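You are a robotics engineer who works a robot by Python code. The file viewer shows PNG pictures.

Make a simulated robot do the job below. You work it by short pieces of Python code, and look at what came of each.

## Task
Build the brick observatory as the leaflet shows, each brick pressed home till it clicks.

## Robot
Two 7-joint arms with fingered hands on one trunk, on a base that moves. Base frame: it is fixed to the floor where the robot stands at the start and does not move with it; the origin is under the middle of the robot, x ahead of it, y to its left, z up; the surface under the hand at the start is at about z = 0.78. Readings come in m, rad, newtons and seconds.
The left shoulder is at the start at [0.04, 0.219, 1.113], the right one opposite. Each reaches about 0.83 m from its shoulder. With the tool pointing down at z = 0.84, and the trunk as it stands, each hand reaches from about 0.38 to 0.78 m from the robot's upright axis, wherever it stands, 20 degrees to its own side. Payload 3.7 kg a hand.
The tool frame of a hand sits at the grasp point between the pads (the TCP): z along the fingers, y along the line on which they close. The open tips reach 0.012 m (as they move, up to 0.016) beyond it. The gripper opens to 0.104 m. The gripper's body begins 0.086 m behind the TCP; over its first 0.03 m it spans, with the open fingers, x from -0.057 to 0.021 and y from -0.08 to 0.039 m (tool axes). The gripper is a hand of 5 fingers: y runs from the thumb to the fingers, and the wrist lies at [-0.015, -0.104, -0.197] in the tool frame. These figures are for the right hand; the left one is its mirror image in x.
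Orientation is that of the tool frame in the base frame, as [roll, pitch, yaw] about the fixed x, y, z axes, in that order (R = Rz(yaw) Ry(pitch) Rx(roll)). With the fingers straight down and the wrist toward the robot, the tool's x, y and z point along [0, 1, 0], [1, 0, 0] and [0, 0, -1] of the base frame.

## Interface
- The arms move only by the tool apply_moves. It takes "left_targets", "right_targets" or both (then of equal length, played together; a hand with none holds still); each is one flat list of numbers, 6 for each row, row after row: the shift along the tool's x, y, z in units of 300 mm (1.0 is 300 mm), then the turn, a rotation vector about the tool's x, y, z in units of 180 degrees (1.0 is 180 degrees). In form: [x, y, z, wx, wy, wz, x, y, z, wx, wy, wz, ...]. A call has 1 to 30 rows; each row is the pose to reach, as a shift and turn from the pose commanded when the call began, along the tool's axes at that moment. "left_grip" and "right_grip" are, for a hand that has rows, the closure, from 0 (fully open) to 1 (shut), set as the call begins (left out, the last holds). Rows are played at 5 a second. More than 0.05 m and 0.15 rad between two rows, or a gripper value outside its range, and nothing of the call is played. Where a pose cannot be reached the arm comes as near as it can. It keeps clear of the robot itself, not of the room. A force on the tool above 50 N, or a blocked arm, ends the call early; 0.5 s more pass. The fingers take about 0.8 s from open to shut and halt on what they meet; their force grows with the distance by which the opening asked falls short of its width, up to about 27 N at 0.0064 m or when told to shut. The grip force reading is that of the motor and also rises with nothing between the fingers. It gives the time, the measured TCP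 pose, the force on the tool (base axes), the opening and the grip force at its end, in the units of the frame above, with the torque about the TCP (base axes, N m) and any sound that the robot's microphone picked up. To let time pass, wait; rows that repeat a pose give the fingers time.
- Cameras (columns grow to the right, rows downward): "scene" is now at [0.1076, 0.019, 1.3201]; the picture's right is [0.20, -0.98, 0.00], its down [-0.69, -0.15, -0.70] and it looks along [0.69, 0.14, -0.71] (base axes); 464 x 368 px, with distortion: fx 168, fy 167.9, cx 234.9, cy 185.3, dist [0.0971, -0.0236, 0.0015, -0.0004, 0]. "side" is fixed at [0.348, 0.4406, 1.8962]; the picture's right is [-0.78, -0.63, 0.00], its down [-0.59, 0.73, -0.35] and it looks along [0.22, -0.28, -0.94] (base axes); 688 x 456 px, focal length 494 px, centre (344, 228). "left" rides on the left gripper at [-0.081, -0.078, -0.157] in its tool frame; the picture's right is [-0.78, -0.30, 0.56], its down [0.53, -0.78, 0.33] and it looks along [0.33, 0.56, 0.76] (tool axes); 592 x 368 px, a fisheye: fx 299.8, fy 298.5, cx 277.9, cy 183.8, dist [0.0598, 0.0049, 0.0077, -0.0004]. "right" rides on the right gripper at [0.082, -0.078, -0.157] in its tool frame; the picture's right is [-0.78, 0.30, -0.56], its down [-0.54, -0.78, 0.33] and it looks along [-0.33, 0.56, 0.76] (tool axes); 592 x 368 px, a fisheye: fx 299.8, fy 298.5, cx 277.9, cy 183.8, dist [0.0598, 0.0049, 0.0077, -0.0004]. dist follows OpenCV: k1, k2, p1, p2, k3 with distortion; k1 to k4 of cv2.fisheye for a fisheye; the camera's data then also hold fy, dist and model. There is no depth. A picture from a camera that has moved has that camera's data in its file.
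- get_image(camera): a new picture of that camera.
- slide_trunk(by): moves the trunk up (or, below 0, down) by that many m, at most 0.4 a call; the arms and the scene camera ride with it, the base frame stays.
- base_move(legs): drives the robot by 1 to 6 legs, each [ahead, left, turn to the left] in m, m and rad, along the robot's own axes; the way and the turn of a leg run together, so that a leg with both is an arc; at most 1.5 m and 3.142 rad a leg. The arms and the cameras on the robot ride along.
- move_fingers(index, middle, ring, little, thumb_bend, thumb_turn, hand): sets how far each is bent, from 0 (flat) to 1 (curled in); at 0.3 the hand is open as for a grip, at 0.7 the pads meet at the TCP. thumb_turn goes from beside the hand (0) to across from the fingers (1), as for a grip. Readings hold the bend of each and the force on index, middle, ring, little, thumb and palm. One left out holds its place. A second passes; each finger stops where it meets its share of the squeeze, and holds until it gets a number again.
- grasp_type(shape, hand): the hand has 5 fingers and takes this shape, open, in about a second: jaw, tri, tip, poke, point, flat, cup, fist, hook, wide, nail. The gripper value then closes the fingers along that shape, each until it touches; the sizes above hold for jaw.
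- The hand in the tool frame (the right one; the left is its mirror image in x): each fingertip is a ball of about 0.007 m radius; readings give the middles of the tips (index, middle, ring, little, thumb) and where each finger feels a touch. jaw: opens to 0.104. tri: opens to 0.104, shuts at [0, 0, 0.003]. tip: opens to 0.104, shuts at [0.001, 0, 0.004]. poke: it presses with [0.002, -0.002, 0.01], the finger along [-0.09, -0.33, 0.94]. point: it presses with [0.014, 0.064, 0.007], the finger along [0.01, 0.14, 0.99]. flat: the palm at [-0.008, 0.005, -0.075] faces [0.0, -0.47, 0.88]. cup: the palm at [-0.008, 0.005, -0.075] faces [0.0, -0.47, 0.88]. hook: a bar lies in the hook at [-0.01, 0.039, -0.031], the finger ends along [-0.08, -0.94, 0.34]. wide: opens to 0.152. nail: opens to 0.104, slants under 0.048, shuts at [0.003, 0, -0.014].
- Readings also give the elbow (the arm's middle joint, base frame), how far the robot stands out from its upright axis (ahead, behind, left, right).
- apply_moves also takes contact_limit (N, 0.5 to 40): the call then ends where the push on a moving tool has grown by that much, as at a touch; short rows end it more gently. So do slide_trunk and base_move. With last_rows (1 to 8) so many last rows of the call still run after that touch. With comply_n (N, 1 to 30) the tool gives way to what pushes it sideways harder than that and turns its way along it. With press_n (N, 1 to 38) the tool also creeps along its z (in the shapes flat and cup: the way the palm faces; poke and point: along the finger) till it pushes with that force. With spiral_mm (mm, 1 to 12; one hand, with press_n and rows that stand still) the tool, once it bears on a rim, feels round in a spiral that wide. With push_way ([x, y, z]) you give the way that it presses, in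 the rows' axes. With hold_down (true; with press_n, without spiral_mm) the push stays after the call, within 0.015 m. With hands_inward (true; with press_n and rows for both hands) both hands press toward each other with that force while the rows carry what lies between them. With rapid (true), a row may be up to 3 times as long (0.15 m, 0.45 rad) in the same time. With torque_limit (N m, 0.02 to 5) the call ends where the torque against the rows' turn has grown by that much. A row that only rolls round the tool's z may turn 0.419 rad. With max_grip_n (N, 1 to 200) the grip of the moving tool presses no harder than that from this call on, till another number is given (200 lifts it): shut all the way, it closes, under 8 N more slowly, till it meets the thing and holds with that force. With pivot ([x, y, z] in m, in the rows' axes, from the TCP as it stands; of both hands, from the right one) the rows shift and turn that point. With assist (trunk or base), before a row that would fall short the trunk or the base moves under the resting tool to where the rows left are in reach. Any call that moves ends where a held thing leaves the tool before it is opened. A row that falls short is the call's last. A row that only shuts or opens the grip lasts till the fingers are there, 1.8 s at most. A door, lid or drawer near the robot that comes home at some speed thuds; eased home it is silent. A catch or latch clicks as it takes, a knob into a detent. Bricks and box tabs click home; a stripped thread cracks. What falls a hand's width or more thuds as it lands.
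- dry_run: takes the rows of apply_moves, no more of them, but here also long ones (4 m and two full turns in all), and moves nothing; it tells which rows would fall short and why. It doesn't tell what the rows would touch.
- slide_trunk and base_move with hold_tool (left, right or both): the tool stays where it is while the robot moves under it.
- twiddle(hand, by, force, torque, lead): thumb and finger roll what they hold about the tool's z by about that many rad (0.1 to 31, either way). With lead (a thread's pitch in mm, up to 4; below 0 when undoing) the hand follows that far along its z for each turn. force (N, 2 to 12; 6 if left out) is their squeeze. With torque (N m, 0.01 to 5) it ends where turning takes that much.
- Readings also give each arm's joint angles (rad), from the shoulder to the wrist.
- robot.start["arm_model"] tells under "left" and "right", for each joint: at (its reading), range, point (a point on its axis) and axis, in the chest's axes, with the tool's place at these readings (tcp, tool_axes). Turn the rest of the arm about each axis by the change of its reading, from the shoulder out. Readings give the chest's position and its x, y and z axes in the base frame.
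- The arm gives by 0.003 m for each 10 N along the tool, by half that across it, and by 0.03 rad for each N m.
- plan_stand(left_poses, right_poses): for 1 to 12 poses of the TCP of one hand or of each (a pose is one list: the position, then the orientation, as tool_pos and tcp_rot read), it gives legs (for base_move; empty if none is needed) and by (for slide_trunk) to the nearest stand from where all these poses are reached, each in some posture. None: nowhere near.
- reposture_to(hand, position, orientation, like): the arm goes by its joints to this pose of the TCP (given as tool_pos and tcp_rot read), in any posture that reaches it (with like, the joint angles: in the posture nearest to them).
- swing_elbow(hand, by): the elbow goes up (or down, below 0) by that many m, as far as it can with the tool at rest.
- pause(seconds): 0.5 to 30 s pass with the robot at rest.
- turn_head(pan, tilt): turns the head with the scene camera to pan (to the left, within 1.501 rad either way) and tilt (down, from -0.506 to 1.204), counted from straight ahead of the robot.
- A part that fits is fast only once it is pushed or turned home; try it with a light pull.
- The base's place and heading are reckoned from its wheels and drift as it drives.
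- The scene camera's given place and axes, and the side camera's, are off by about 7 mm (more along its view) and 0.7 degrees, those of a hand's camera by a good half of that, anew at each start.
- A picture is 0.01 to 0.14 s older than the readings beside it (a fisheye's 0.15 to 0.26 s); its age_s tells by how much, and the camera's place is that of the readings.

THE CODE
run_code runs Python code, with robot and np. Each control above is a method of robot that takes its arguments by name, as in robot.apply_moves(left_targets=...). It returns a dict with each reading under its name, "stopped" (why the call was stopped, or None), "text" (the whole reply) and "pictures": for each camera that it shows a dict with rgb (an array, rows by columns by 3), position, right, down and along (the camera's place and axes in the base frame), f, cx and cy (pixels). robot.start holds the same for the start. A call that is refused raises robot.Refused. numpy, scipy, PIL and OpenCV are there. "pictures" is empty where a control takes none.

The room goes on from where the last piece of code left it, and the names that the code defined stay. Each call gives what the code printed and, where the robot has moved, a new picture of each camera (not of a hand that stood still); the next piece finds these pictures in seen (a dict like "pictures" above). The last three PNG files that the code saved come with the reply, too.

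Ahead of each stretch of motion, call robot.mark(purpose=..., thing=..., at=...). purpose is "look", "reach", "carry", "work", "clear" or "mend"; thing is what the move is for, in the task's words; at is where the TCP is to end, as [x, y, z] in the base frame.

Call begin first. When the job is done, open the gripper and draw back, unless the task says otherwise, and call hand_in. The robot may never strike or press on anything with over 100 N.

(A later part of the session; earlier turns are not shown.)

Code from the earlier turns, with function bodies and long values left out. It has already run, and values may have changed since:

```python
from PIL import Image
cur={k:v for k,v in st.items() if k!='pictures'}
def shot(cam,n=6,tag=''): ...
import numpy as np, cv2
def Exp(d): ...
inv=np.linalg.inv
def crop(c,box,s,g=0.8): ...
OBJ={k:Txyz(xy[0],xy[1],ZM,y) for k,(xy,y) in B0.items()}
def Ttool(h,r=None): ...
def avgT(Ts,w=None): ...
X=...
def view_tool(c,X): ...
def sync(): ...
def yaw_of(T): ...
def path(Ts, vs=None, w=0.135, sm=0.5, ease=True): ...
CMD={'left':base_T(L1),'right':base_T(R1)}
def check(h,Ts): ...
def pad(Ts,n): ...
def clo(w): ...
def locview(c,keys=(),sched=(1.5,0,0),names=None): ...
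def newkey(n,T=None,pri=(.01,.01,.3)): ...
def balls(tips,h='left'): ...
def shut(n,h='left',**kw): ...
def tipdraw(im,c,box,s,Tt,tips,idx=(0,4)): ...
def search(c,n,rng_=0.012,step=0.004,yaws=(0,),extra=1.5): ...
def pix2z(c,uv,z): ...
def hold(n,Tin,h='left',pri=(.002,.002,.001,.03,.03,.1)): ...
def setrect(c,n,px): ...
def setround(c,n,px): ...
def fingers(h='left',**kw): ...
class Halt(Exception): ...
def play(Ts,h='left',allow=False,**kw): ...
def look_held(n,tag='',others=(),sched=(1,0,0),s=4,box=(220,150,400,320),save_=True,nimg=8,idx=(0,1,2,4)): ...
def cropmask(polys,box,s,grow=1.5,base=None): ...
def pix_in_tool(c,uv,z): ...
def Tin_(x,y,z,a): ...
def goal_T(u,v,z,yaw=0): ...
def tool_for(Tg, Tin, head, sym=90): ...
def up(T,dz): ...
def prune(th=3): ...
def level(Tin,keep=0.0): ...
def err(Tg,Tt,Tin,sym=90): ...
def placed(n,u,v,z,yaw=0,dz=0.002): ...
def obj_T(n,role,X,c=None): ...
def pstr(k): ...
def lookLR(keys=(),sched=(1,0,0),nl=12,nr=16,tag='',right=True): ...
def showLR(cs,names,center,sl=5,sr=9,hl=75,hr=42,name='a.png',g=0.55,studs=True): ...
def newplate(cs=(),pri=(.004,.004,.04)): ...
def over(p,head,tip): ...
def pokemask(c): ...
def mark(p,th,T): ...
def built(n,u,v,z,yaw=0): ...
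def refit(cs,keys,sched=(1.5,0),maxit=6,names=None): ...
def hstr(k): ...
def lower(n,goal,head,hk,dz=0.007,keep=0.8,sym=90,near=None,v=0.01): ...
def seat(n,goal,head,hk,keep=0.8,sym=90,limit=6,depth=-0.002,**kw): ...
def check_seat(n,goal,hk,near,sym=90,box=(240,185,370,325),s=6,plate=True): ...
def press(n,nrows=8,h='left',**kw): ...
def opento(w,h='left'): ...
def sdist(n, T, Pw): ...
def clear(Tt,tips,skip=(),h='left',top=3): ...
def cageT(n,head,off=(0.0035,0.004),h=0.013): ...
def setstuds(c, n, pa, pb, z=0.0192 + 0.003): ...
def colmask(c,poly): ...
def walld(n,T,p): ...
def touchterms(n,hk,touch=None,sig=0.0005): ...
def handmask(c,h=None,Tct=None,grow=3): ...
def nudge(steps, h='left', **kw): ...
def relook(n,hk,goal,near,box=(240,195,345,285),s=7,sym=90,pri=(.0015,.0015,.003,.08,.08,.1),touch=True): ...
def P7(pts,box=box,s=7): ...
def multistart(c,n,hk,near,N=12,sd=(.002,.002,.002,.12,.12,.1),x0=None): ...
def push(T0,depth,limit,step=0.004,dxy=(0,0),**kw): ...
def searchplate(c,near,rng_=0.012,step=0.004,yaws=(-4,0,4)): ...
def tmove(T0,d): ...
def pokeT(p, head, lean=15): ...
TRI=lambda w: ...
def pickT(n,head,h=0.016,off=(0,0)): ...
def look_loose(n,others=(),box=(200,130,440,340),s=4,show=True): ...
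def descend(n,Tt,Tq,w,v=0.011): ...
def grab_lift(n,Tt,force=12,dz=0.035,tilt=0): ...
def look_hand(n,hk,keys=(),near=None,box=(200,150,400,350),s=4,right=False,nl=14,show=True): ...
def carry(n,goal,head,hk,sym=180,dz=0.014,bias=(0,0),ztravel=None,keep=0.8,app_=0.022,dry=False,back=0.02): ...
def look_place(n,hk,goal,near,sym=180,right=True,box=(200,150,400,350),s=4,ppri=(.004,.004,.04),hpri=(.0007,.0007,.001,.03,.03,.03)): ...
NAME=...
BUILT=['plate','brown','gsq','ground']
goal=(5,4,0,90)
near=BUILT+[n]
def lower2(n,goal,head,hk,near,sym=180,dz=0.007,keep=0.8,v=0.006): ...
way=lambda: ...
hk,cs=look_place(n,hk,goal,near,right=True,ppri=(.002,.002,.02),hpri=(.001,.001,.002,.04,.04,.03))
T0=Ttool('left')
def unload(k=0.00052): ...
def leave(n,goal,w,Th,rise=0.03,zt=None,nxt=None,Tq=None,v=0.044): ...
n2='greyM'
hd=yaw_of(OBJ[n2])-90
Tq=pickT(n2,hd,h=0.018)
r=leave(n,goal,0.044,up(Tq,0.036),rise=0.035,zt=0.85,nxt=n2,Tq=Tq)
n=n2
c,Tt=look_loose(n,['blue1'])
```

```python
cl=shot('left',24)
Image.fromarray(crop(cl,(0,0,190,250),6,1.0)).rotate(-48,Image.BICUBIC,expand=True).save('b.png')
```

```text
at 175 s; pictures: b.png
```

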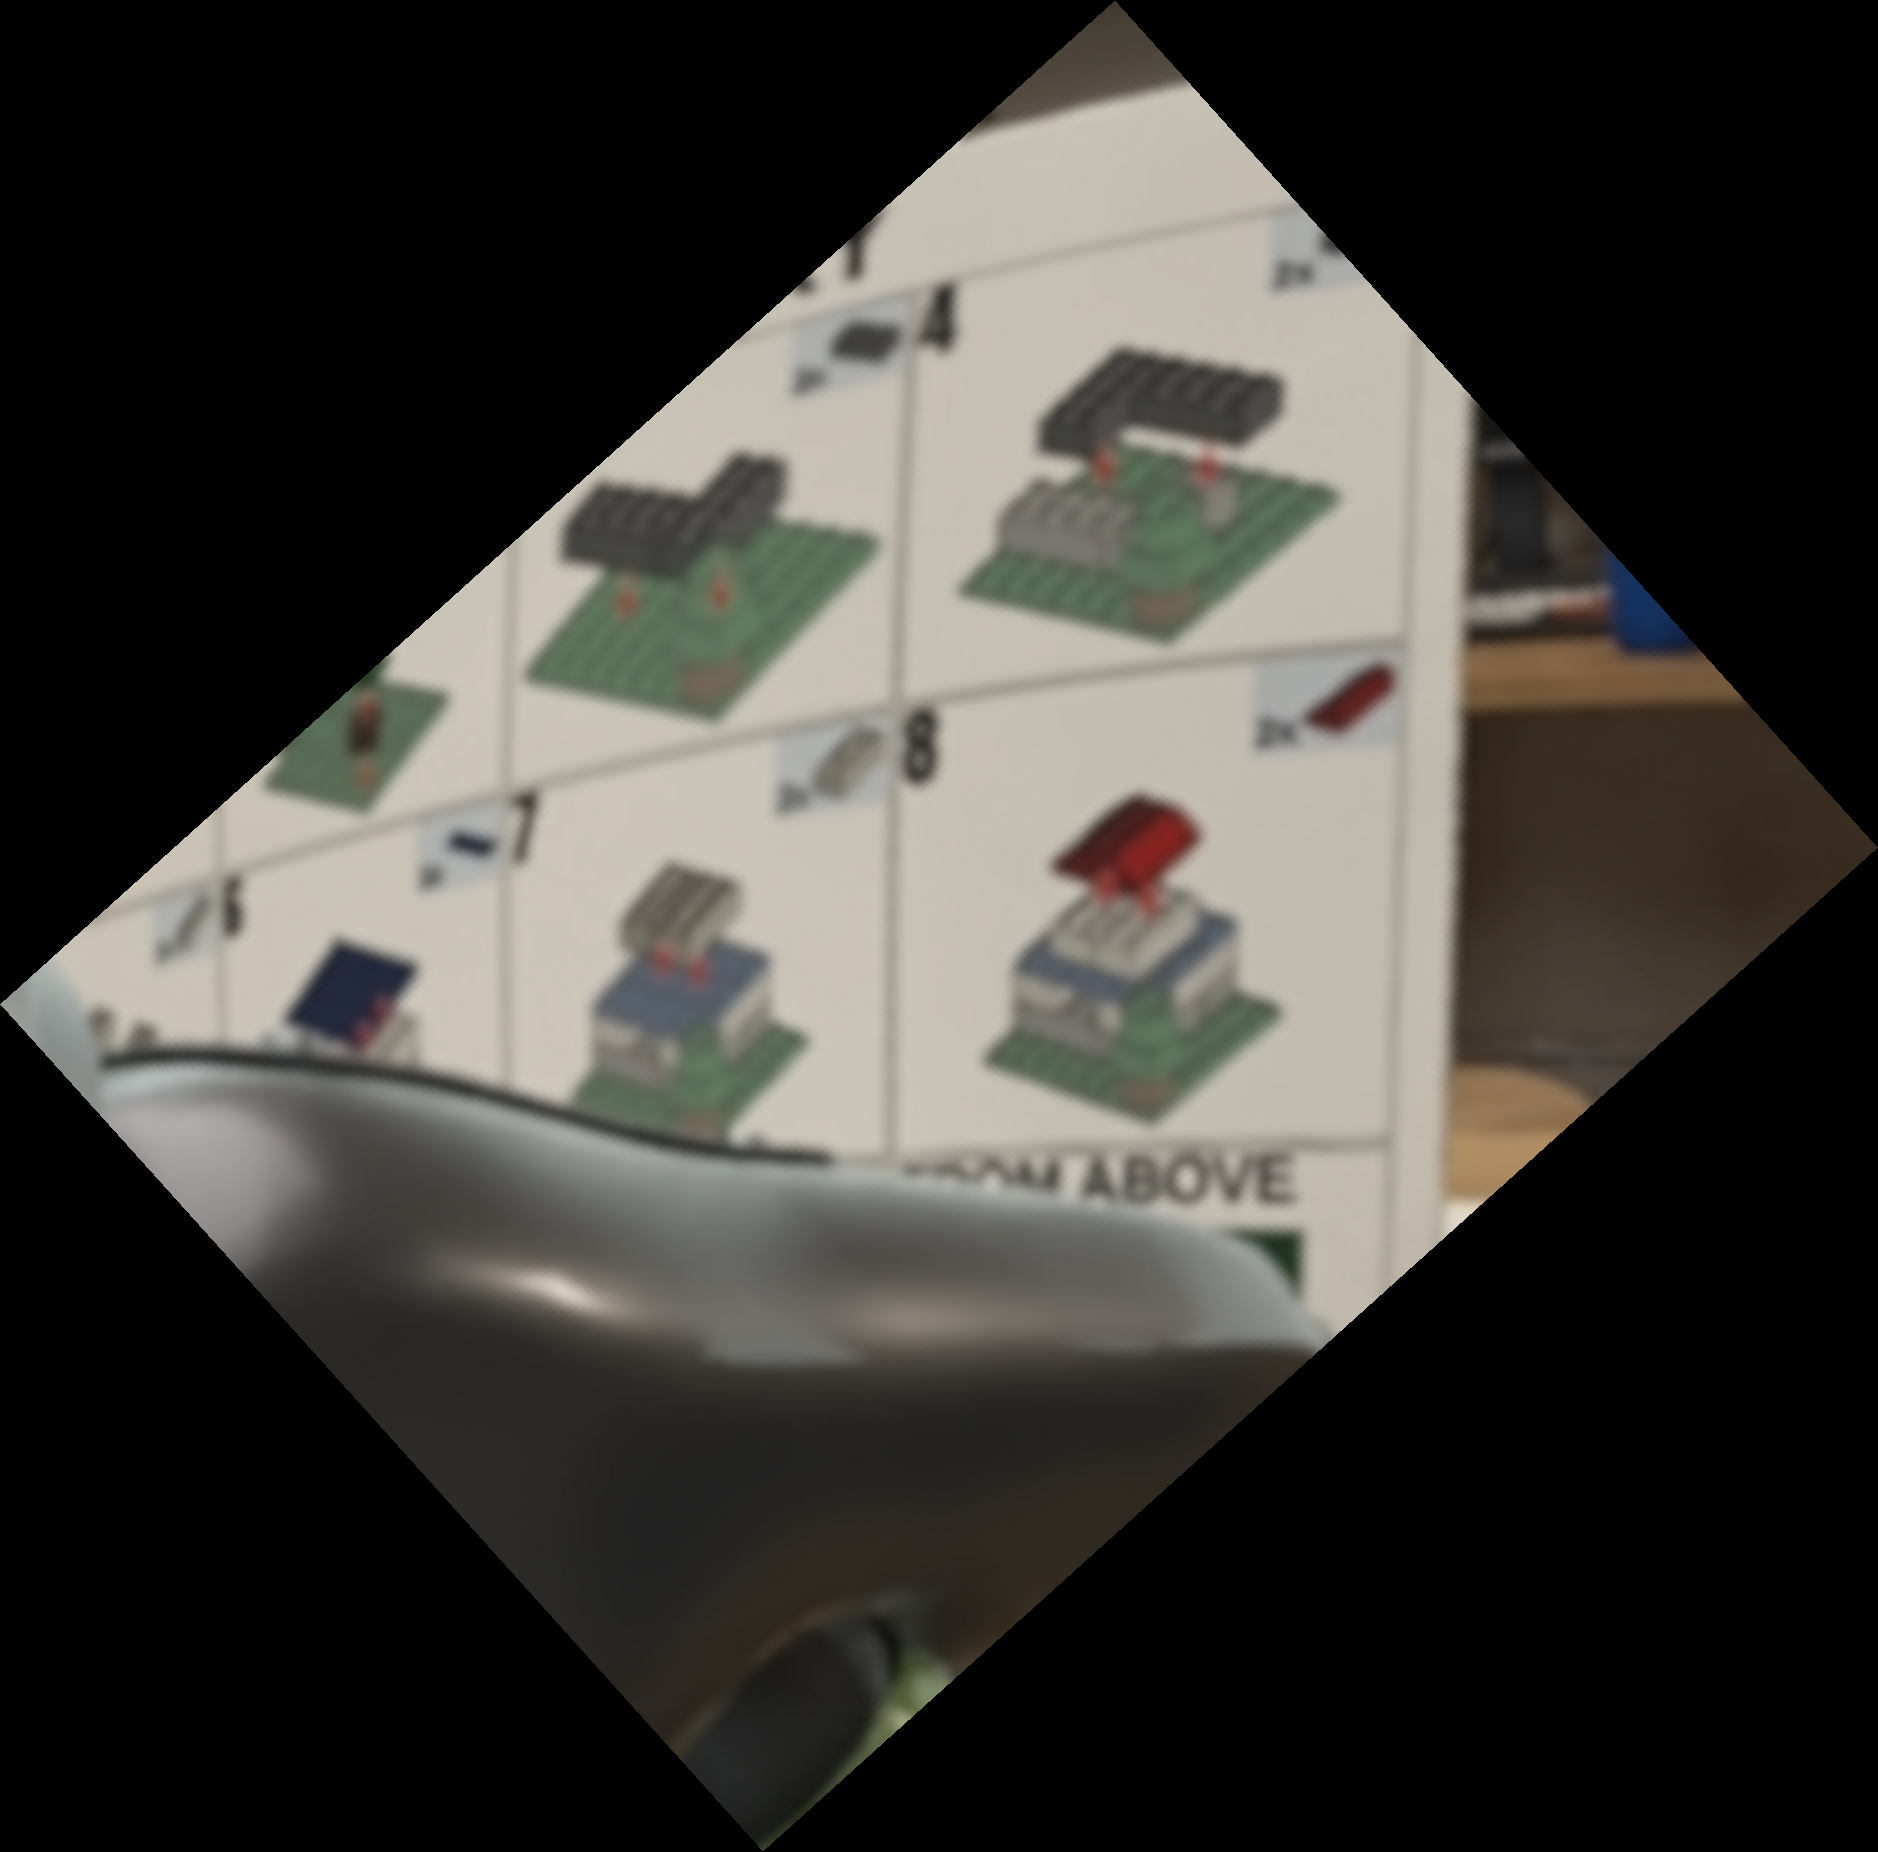

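```python
def descend(n,Tt,Tq,w=None,v=0.014):
    CMD['left']=Tt
    Ts=[avgT([Tt,Tq],[0.1,0.9]),Tq]; Ts[0][2,3]=Tq[2,3]+0.55*(Tt[2,3]-Tq[2,3])
    r=play(path([Tt]+Ts,[v,v]),grip=None if w is None else clo(w),tag='down',allow=True,max_grip_n=200)
    c,Tt=look_loose(n,show=False); return c,Tt
def grab_lift(n,Tt,force=200,dz=0.035):
    Tin=inv(Tt)@OBJ[n]
    r=shut(force); T0=Ttool('left'); CMD['left']=T0
    r=play([up(T0,z*dz) for z in (0.12,0.35,0.7,1.0)],tag='lift',allow=True)
    tch=r.get('left_touch')
    if tch and tch[4] and (tch[0] or tch[1]):
        f=np.mean([t for t in tch[:2] if t],0); Tin[1,3]=(f[1]+tch[4][1])/2
    return hold(n,Tin,pri=(.003,.002,.003,.08,.08,.1))
Tq=pickT(n,yaw_of(OBJ[n])-90,h=0.019)
c,Tt=descend(n,Tt,Tq)
d=(inv(Tt)@OBJ[n])[:3,3]
if abs(d[0])<0.004 and abs(d[1])<0.005 and 0.016<d[2]<0.020:
    mark('carry',NAME[n],goal_T(2,3,0.018,0))
    hk=grab_lift(n,Tt); HV=[]; cs=look_hand(n,hk)
```

```text
t 176.8 stop None p [0.753  0.1665 0.8067] head -22.6 tilt 0.1 F [0.2, 0.9, 0.1] M [0.01, -0.01, 0.01] w 0.0449 gf 0.1 ff [0.1, 0.0, 0.1, 0.1, 0.0, 0.0]
   > left joints allow a turn about the tool's z of: [1.222, -2.269]
greyM in tool [-0.0009  0.0011  0.0182] pos [0.7556 0.1665] yaw 67.6 chi {'greyFL': 0.6, 'w6F': 0.6, 'greyM': 0.7, 'blue1': 0.9, 'blue2': 1.2, 'w4F': 1.0, 'black': 0.8, 'yellow': 1.1}
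t 178.3 stop None p [0.7544 0.1678 0.8072] head -22.4 tilt 0.2 F [0.2, -0.2, 0.0] M [0.01, -0.01, 0.01] w 0.0228 gf 26.8 ff [13.4, 11.5, 0.1, 0.0, 25.2, 0.0]
   > left_mean force: [0.04, -0.04, 0.25]
   > left_touch: [[-0.0086, 0.0146, 0.0045], [0.0109, 0.015, 0.0048], -, -, [0.0006, -0.017, 0.0031]]
   > right_mean force: [-0.06, 0.19, 0.05]
   > left joints allow a turn about the tool's z of: [1.222, -2.269]
[[-0.0074, 0.0188, 0.004], [0.01, 0.0185, 0.0039], [0.0002, -0.021, 0.0034]] [0.61, 0.61, 0.98, 0.99, 0.59, 1.0]
t 179.5 stop None p [0.7557 0.1672 0.8438] head -22.4 tilt 0.2 F [1.3, 0.3, 0.0] M [0.02, 0.01, 0.01] w 0.023 gf 27.2 ff [13.4, 12.2, 0.1, 0.0, 25.7, 0.1]
   > left_touch: [[-0.0077, 0.0146, 0.0039], [0.0093, 0.0147, 0.0041], -, -, [0.0002, -0.0167, 0.0033]]
   > left joints allow a turn about the tool's z of: [1.396, -2.269]
in hand [-0.6 -1.7 20.3] yaw -0.2 tilt [3.2 2.2] sd [0.5 0.5 0.7] chi {'greyFL': 0.4, 'w6F': 0.7, 'greyM': 0.1, 'blue1': 1.1, 'blue2': 0.9, 'w4F': 1.2, 'black': 0.9, 'yellow': 0.8}
at 180 s; pictures: scene, left, side, a.png
```

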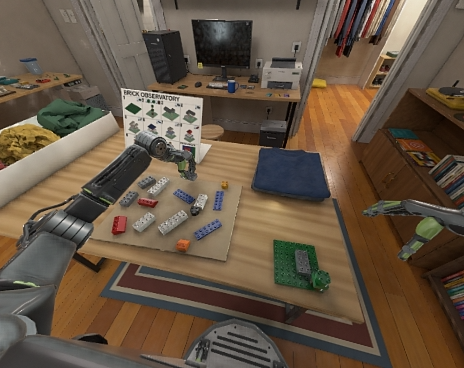

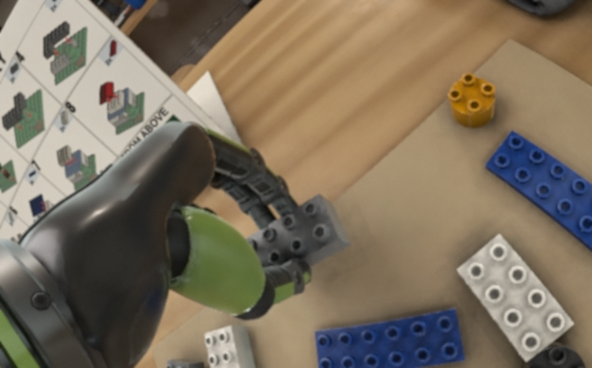

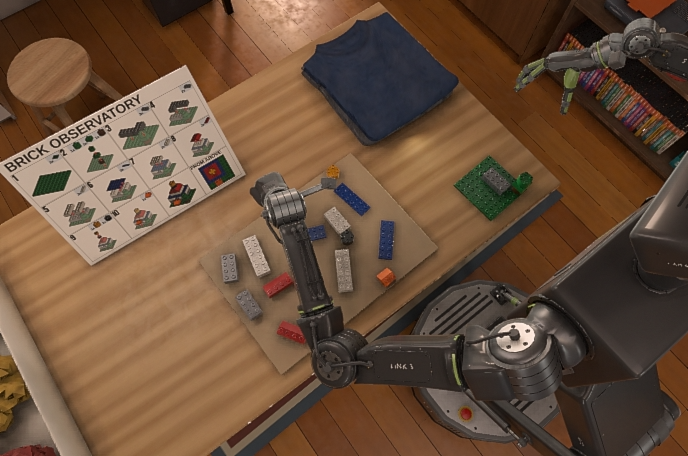

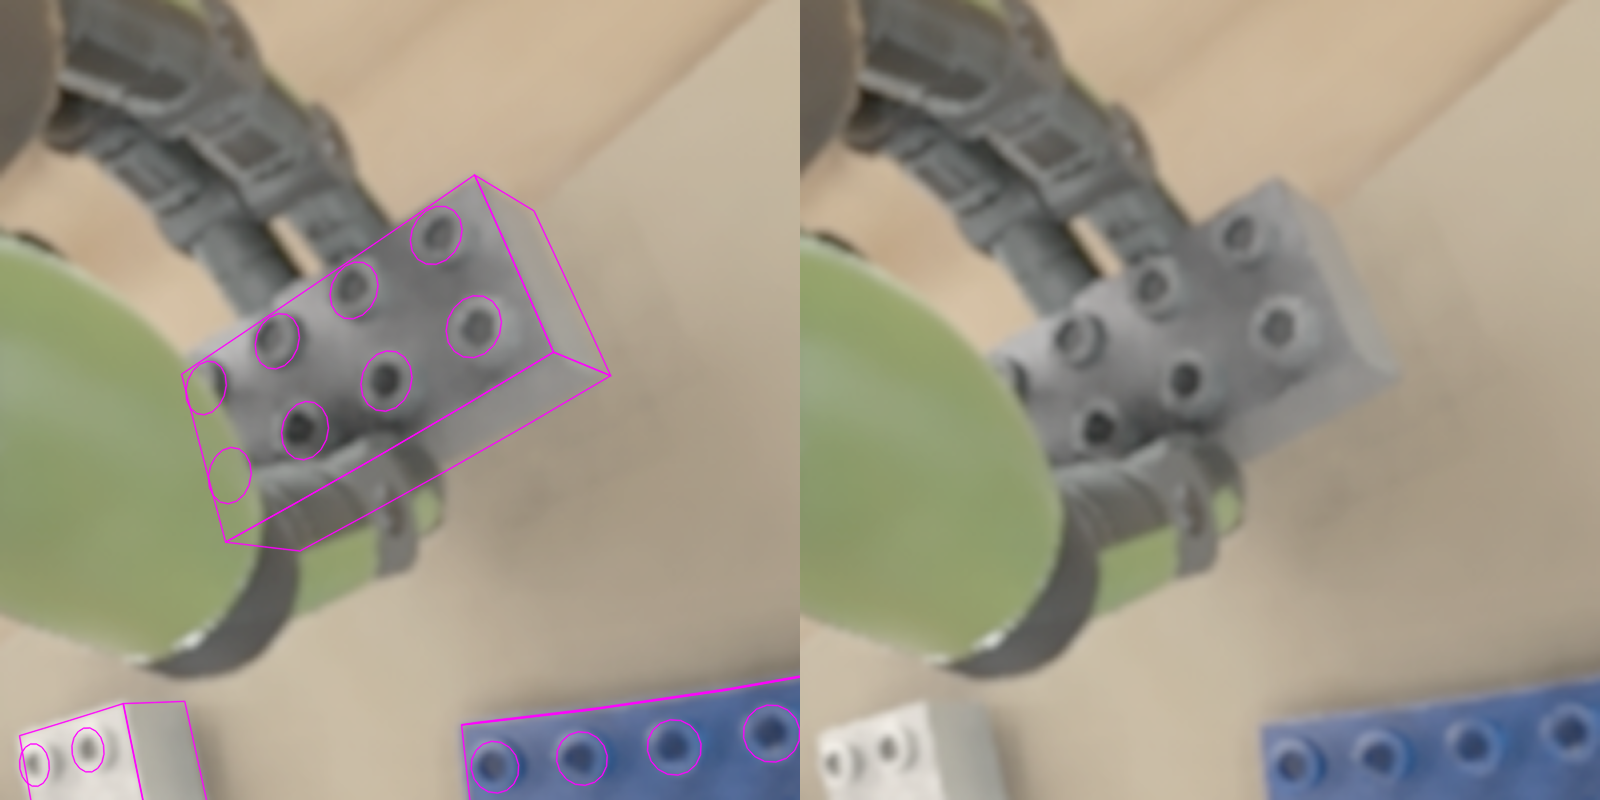

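```python
goal=(2,3,0,0); near=BUILT+[n]
r=carry(n,goal,-12,hk,bias=(-8,0),dz=0.016,keep=0.3,ztravel=0.848)
hk,cs=look_place(n,hk,goal,near,hpri=(.001,.001,.002,.05,.05,.03))
showLR(cs,[n,'plate','greyR'],goal_T(*goal)[:3,3],sl=5,sr=7,hl=78,hr=56,name='b.png',studs=False)
```

```text
15 every row is in reach
t 183.0 stop None p [ 0.3941 -0.1555  0.8247] head -12.6 tilt 1.1 F [-1.2, -1.0, 0.4] M [0.01, -0.04, 0.0] w 0.0221 gf 27.0 ff [13.1, 13.3, 0.0, 0.1, 26.5, 0.0]
   > left_touch: [[-0.0083, 0.0135, 0.0035], [0.0106, 0.0151, 0.0037], -, -, [0.0012, -0.0166, 0.003]]
   > left joints allow a turn about the tool's z of: [4.712, -1.047]
in hand [-0.1 -1.8 18.7] yaw 2.6 tilt [0.8 1.3] sd [0.3 0.3 0.4] [ 0.4026 -0.2022 -1.758 ] | du -12.5 dv -2.8 dz 19.0 mm, yaw -4.4, tilt (0.2 0.8) chi {'greyM': 0.7, 'gsq': 0.5, 'brown': 0.4, 'ground': 0.5, 'greyR': 0.7, 'plate': 0.6}
at 183 s; pictures: scene, left, side, a.png, b.png
```

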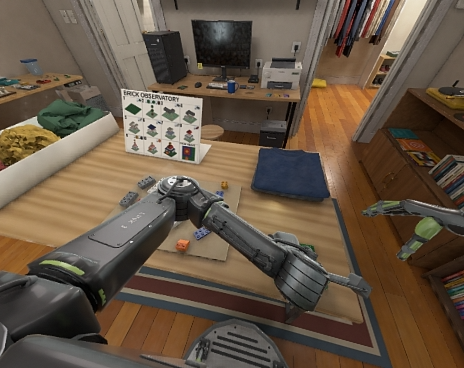

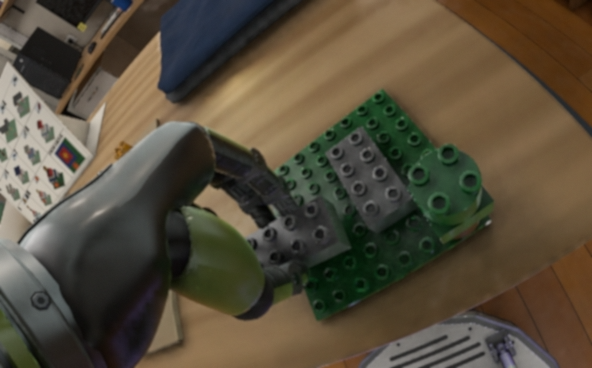

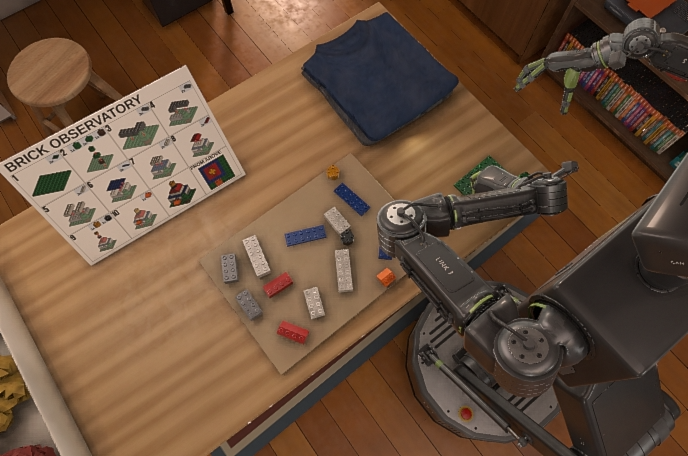

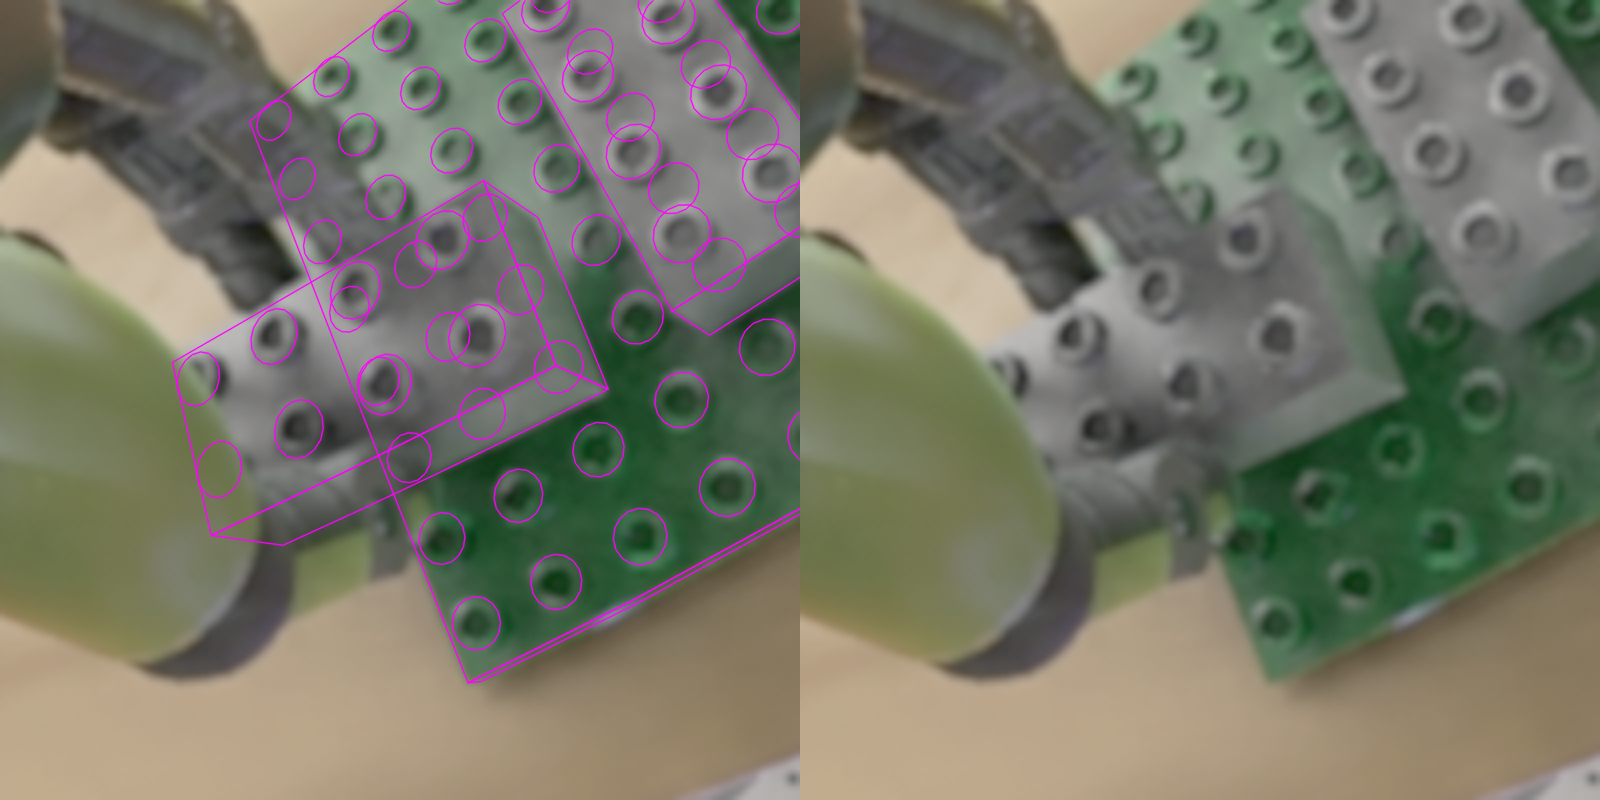

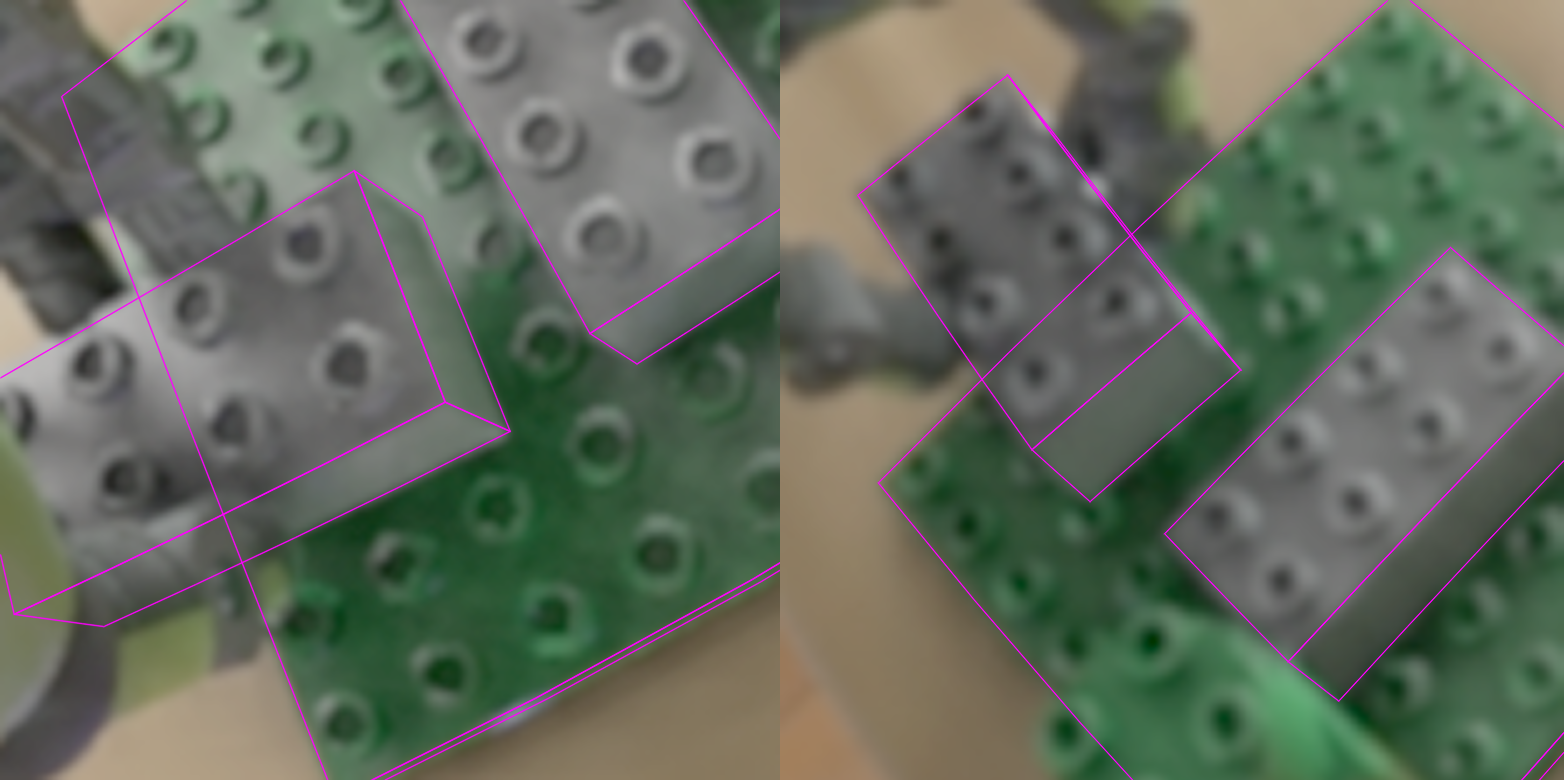

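```python
def lower3(n,goal,head,hk,near,sym=180,dz=0.008,zmid=0.014,bias=(0,0),keep=0.8,right=True,**kw):
    Tg=goal_T(*goal); Tin=Exp(X[hk]); Tt=view_tool(HV[-1],X); CMD['left']=Tt
    home=tool_for(Tg,level(Tin,keep),head,sym); b=OBJ['plate'][:3,:3]@np.r_[bias,0]*1e-3
    mid=up(home,zmid); mid[:3,3]+=b*1.3; tgt=up(home,dz); tgt[:3,3]+=b
    P=path([Tt,mid],[0.008],w=0.06,ease=False)+[avgT([mid,tgt],[0.4,0.6]),tgt]
    r=play(P,tag='lower')
    return look_place(n,hk,goal,near,sym,right=right,ppri=(.001,.001,.01),hpri=(.0004,.0004,.0005,.015,.015,.015),**kw)
hk,cs=lower3(n,goal,-10,hk,near,bias=(-1.2,0))
```

```text
t 184.0 stop None p [ 0.3936 -0.1667  0.8145] head -8.3 tilt 1.3 F [0.5, -0.5, 0.3] M [0.0, 0.0, -0.01] w 0.0217 gf 27.1 ff [13.6, 12.2, 0.0, 0.1, 25.9, 0.1]
   > left_touch: [[-0.0098, 0.0138, 0.0041], [0.0084, 0.0146, 0.0042], -, -, [-0.0002, -0.0167, 0.0031]]
   > left joints allow a turn about the tool's z of: [1.745, -1.047]
in hand [ 0.  -1.8 18.4] yaw 2.7 tilt [0.3 1.3] sd [0.2 0.2 0.3] [ 0.4015 -0.2022 -1.7591] | du -1.6 dv 0.2 dz 9.4 mm, yaw -0.1, tilt (0.4 0.3) chi {'greyM': 0.6, 'gsq': 0.7, 'brown': 0.6, 'ground': 0.5, 'greyR': 0.6, 'plate': 0.7}
at 184 s; pictures: scene, left, side, a.png
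```

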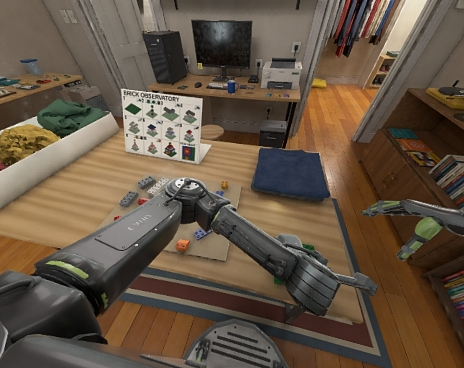

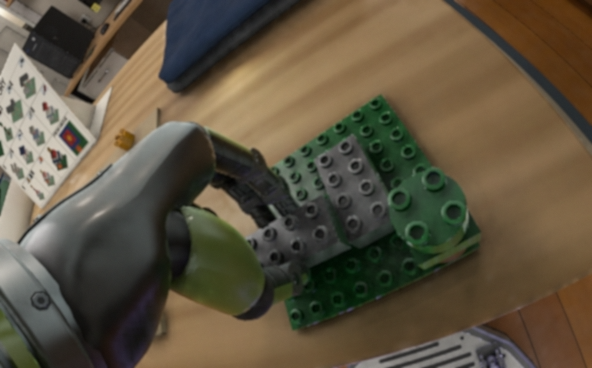

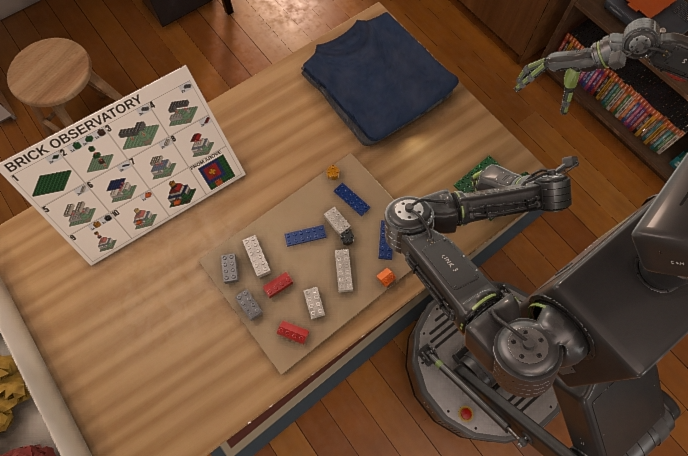

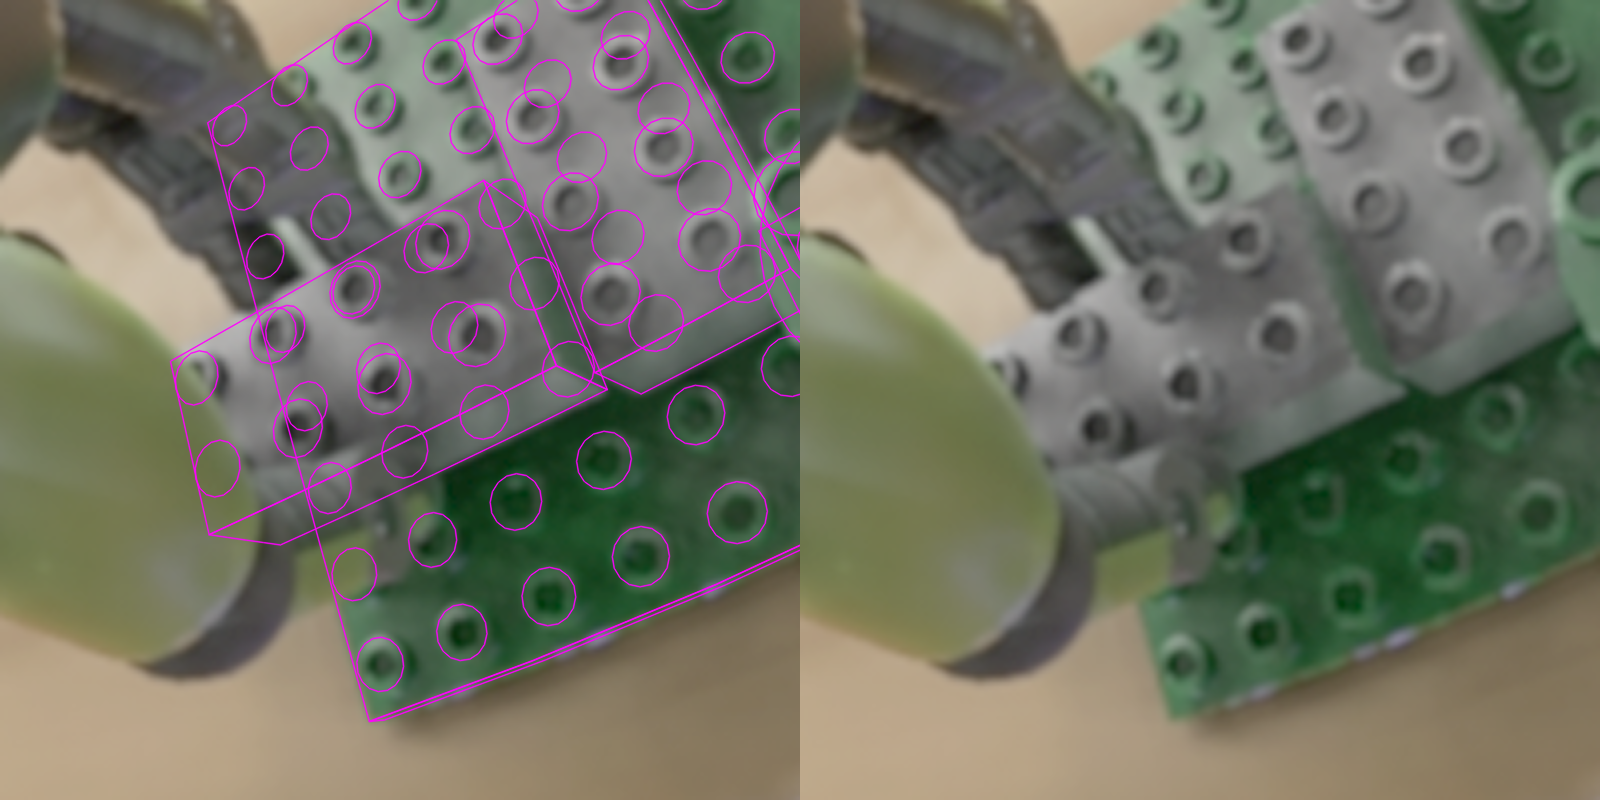

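```python
def seat2(n,goal,head,hk,near,sym=180,keep=0.8,zend=0.0,bias=(0,0),right=True,**kw):
    Tg=goal_T(*goal); Tin=Exp(X[hk]); Tt=view_tool(HV[-1],X); CMD['left']=Tt
    home=tool_for(Tg,level(Tin,keep),head,sym); home[:3,3]+=OBJ['plate'][:3,:3]@np.r_[bias,0]*1e-3; z0=Tt[2,3]-home[2,3]
    zs=[max(z0-0.0015,0.006),0.005,0.003,0.0015,zend]
    mark('work',NAME[n],home)
    r=play([up(home,z) for z in zs],allow=True,tag='seat')
    return look_place(n,hk,goal,near,sym,right=right,ppri=(.0015,.0015,.015),hpri=(.0007,.0007,.001,.03,.03,.03),**kw)
hk,cs=seat2(n,goal,-10,hk,near)
```

```text
t 185.2 stop None p [ 0.3936 -0.1689  0.8085] head -8.2 tilt 1.3 F [0.2, 1.5, 7.1] M [0.05, -0.01, -0.01] w 0.0216 gf 27.3 ff [13.7, 12.9, 0.1, 0.0, 26.8, 0.0]
   > left_touch: [[-0.009, 0.0138, 0.0043], [0.0094, 0.0154, 0.0045], -, -, [0.0004, -0.0179, 0.0028]]
   > left joints allow a turn about the tool's z of: [1.745, -1.047]
in hand [-0.6 -1.8 18.3] yaw 2.0 tilt [0.3 1.2] sd [0.3 0.3 0.4] [ 0.4021 -0.2035 -1.7549] | du -0.2 dv -0.1 dz 2.5 mm, yaw 0.4, tilt (-0.1 0.1) chi {'greyM': 0.6, 'gsq': 0.4, 'brown': 0.4, 'ground': 0.8, 'greyR': 0.6, 'plate': 0.7}
at 185 s; pictures: scene, left, side, a.png
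```

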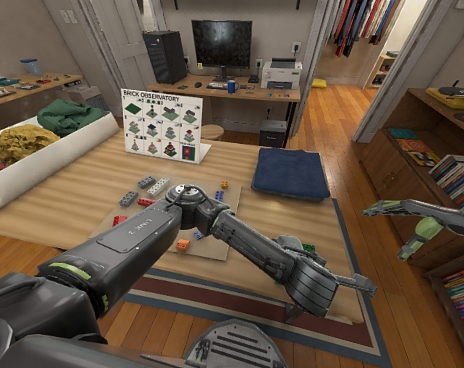

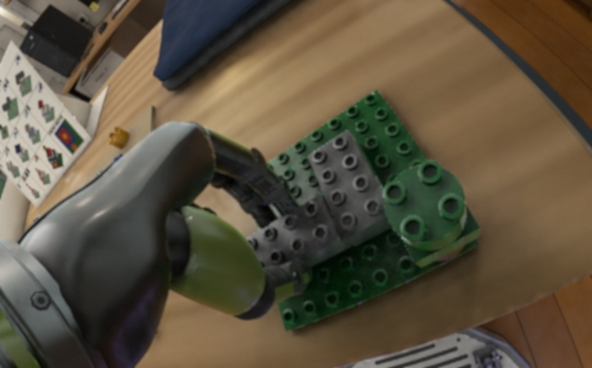

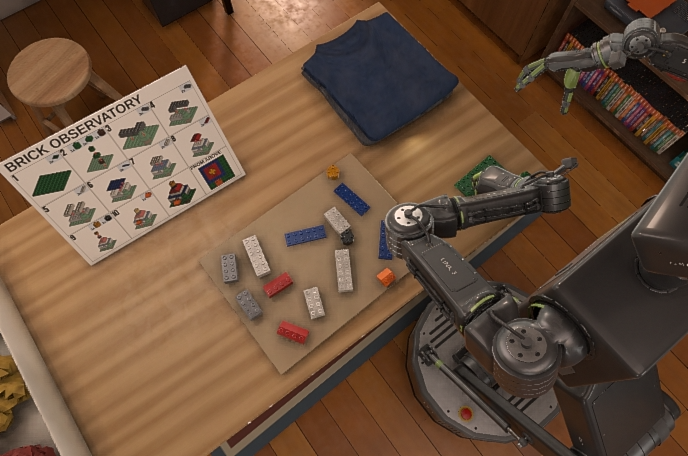

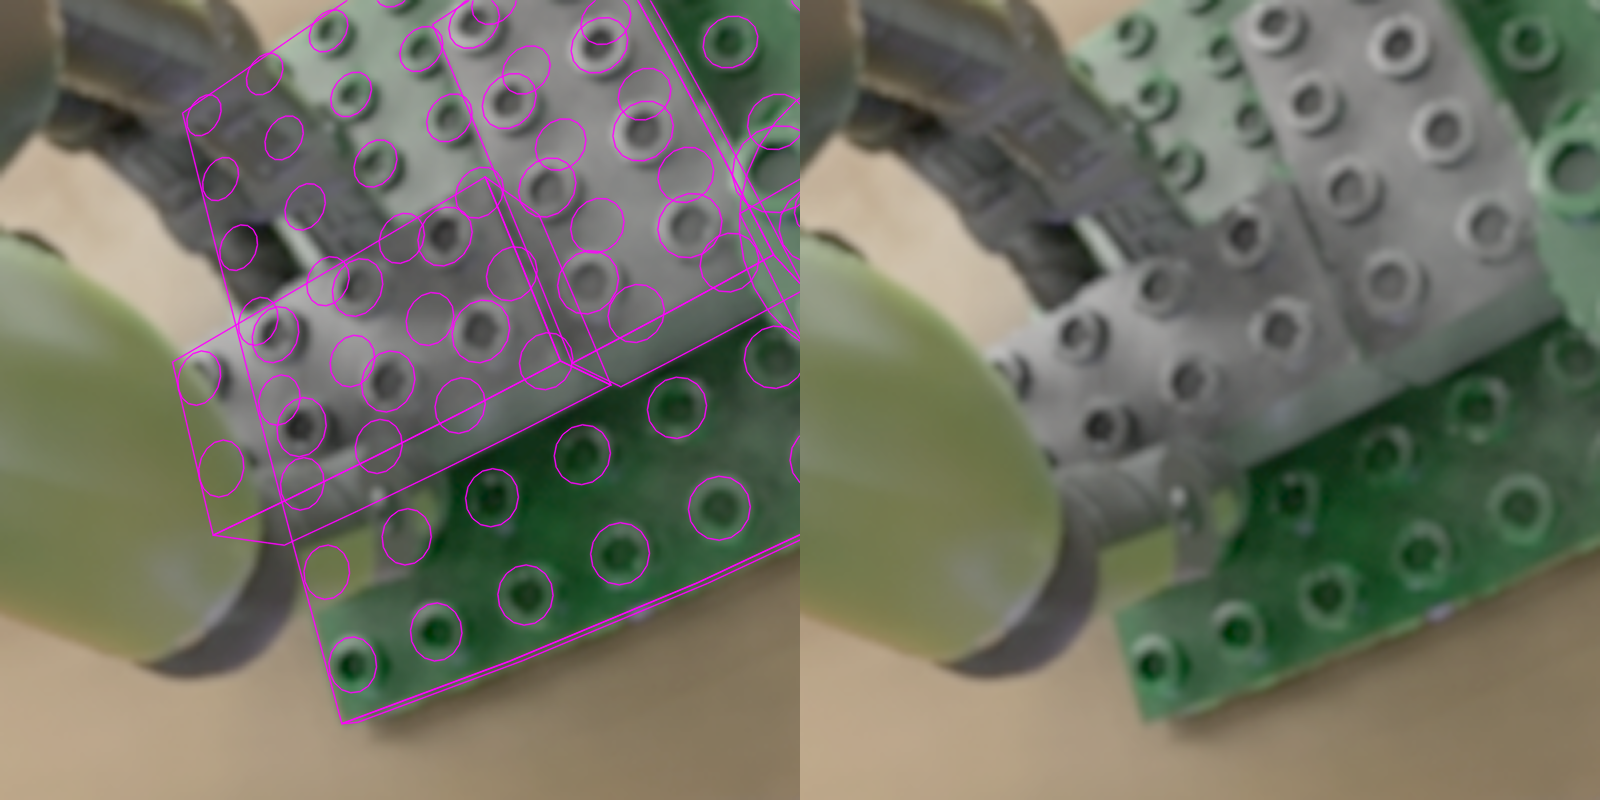

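```python
def clicked(r): return 'heard: click' in r['text'] or ('heard' in r['text'] and 'click' in r['text'])
r=press(28,6); print(r.get('left_touch'),clicked(r))
```

```text
t 186.6 stop None p [ 0.3928 -0.1694  0.8021] head -7.9 tilt 1.9 F [1.1, 4.7, 27.2] M [0.03, 0.0, 0.04] w 0.0221 gf 27.1 ff [15.4, 15.3, 0.0, 0.0, 30.7, 0.0]
   > left_mean force: [0.3, 3.11, 19.92]
   > left_touch: [[-0.008, 0.0139, 0.0027], [0.0093, 0.0152, 0.0027], -, -, [0.0001, -0.0164, 0.0028]]
   > right_mean force: [0.15, -0.19, 0.36]
   > left joints allow a turn about the tool's z of: [1.745, -1.047]
   > heard: click
[[-0.008, 0.0139, 0.0027], [0.0093, 0.0152, 0.0027], None, None, [0.0001, -0.0164, 0.0028]] True
at 187 s; pictures: scene, left, side
```

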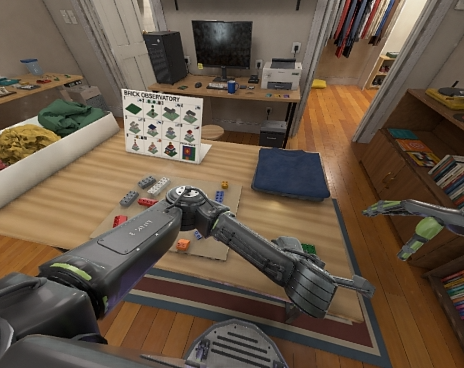

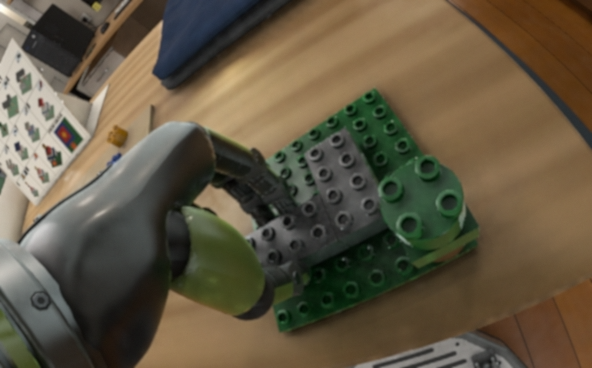

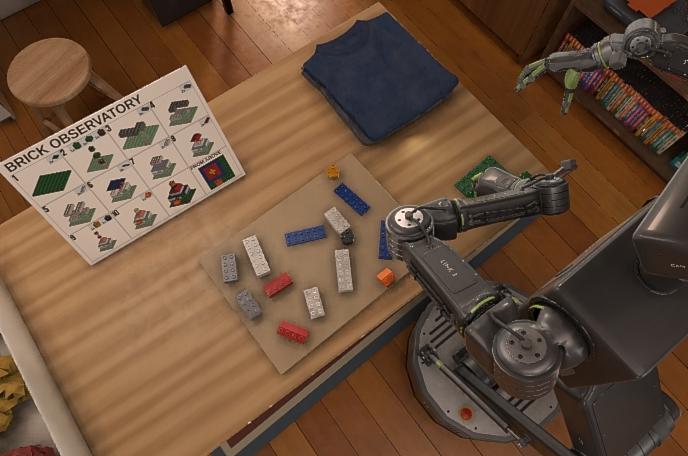

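```python
r=unload()
n2='greyL'; hd=yaw_of(OBJ[n2])-90; Tq=pickT(n2,hd,h=0.0185); print(hd,clear(Tq,TRI(0.044),top=3))
r=leave(n,goal,0.044,up(Tq,0.036),rise=0.035,zt=0.85,nxt=n2,Tq=Tq)
n=n2; c,Tt=look_loose(n,['red1','w6F'])
```

```text
t 187.5 stop None p [ 0.3932 -0.1702  0.8056] head -8.1 tilt 1.2 F [-0.1, 0.2, 2.2] M [-0.01, -0.04, 0.03] w 0.0218 gf 26.6 ff [14.3, 13.0, 0.0, 0.0, 26.6, 0.1]
   > left_touch: [[-0.0088, 0.0144, 0.004], [0.01, 0.0148, 0.0051], -, -, [0.0001, -0.0171, 0.0026]]
   > left joints allow a turn about the tool's z of: [1.745, -1.047]
-104.12085669673226 [(5.2, 'greyL', [0, -29, 2]), (7.1, 'red1', [-8, 31, -4]), (31.1, 'w6F', [9, 32, -7])]
19 every row is in reach
t 192.2 stop None p [0.6645 0.3928 0.8409] head -104.0 tilt 0.4 F [0.0, -0.3, 0.6] M [0.02, -0.03, -0.01] w 0.0448 gf 0.0 ff [0.1, 0.1, 0.0, 0.1, 0.0, 0.0]
   > left joints allow a turn about the tool's z of: [0.175, -4.887]
greyL in tool [0.0018 0.0012 0.0531] pos [0.6659 0.3905] yaw -15.1 chi {'w6F': 0.1, 'greyL': 0.6, 'red1': 0.7, 'red2': 1.5, 'w4N': 0.8, 'w6N': 0.7, 'blue1': 0.9, 'blue2': 1.1, 'blue3': 0.7, 'w4F': 0.5, 'black': 0.9, 'yellow': 0.5}
at 192 s; pictures: scene, left, side, a.png
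```

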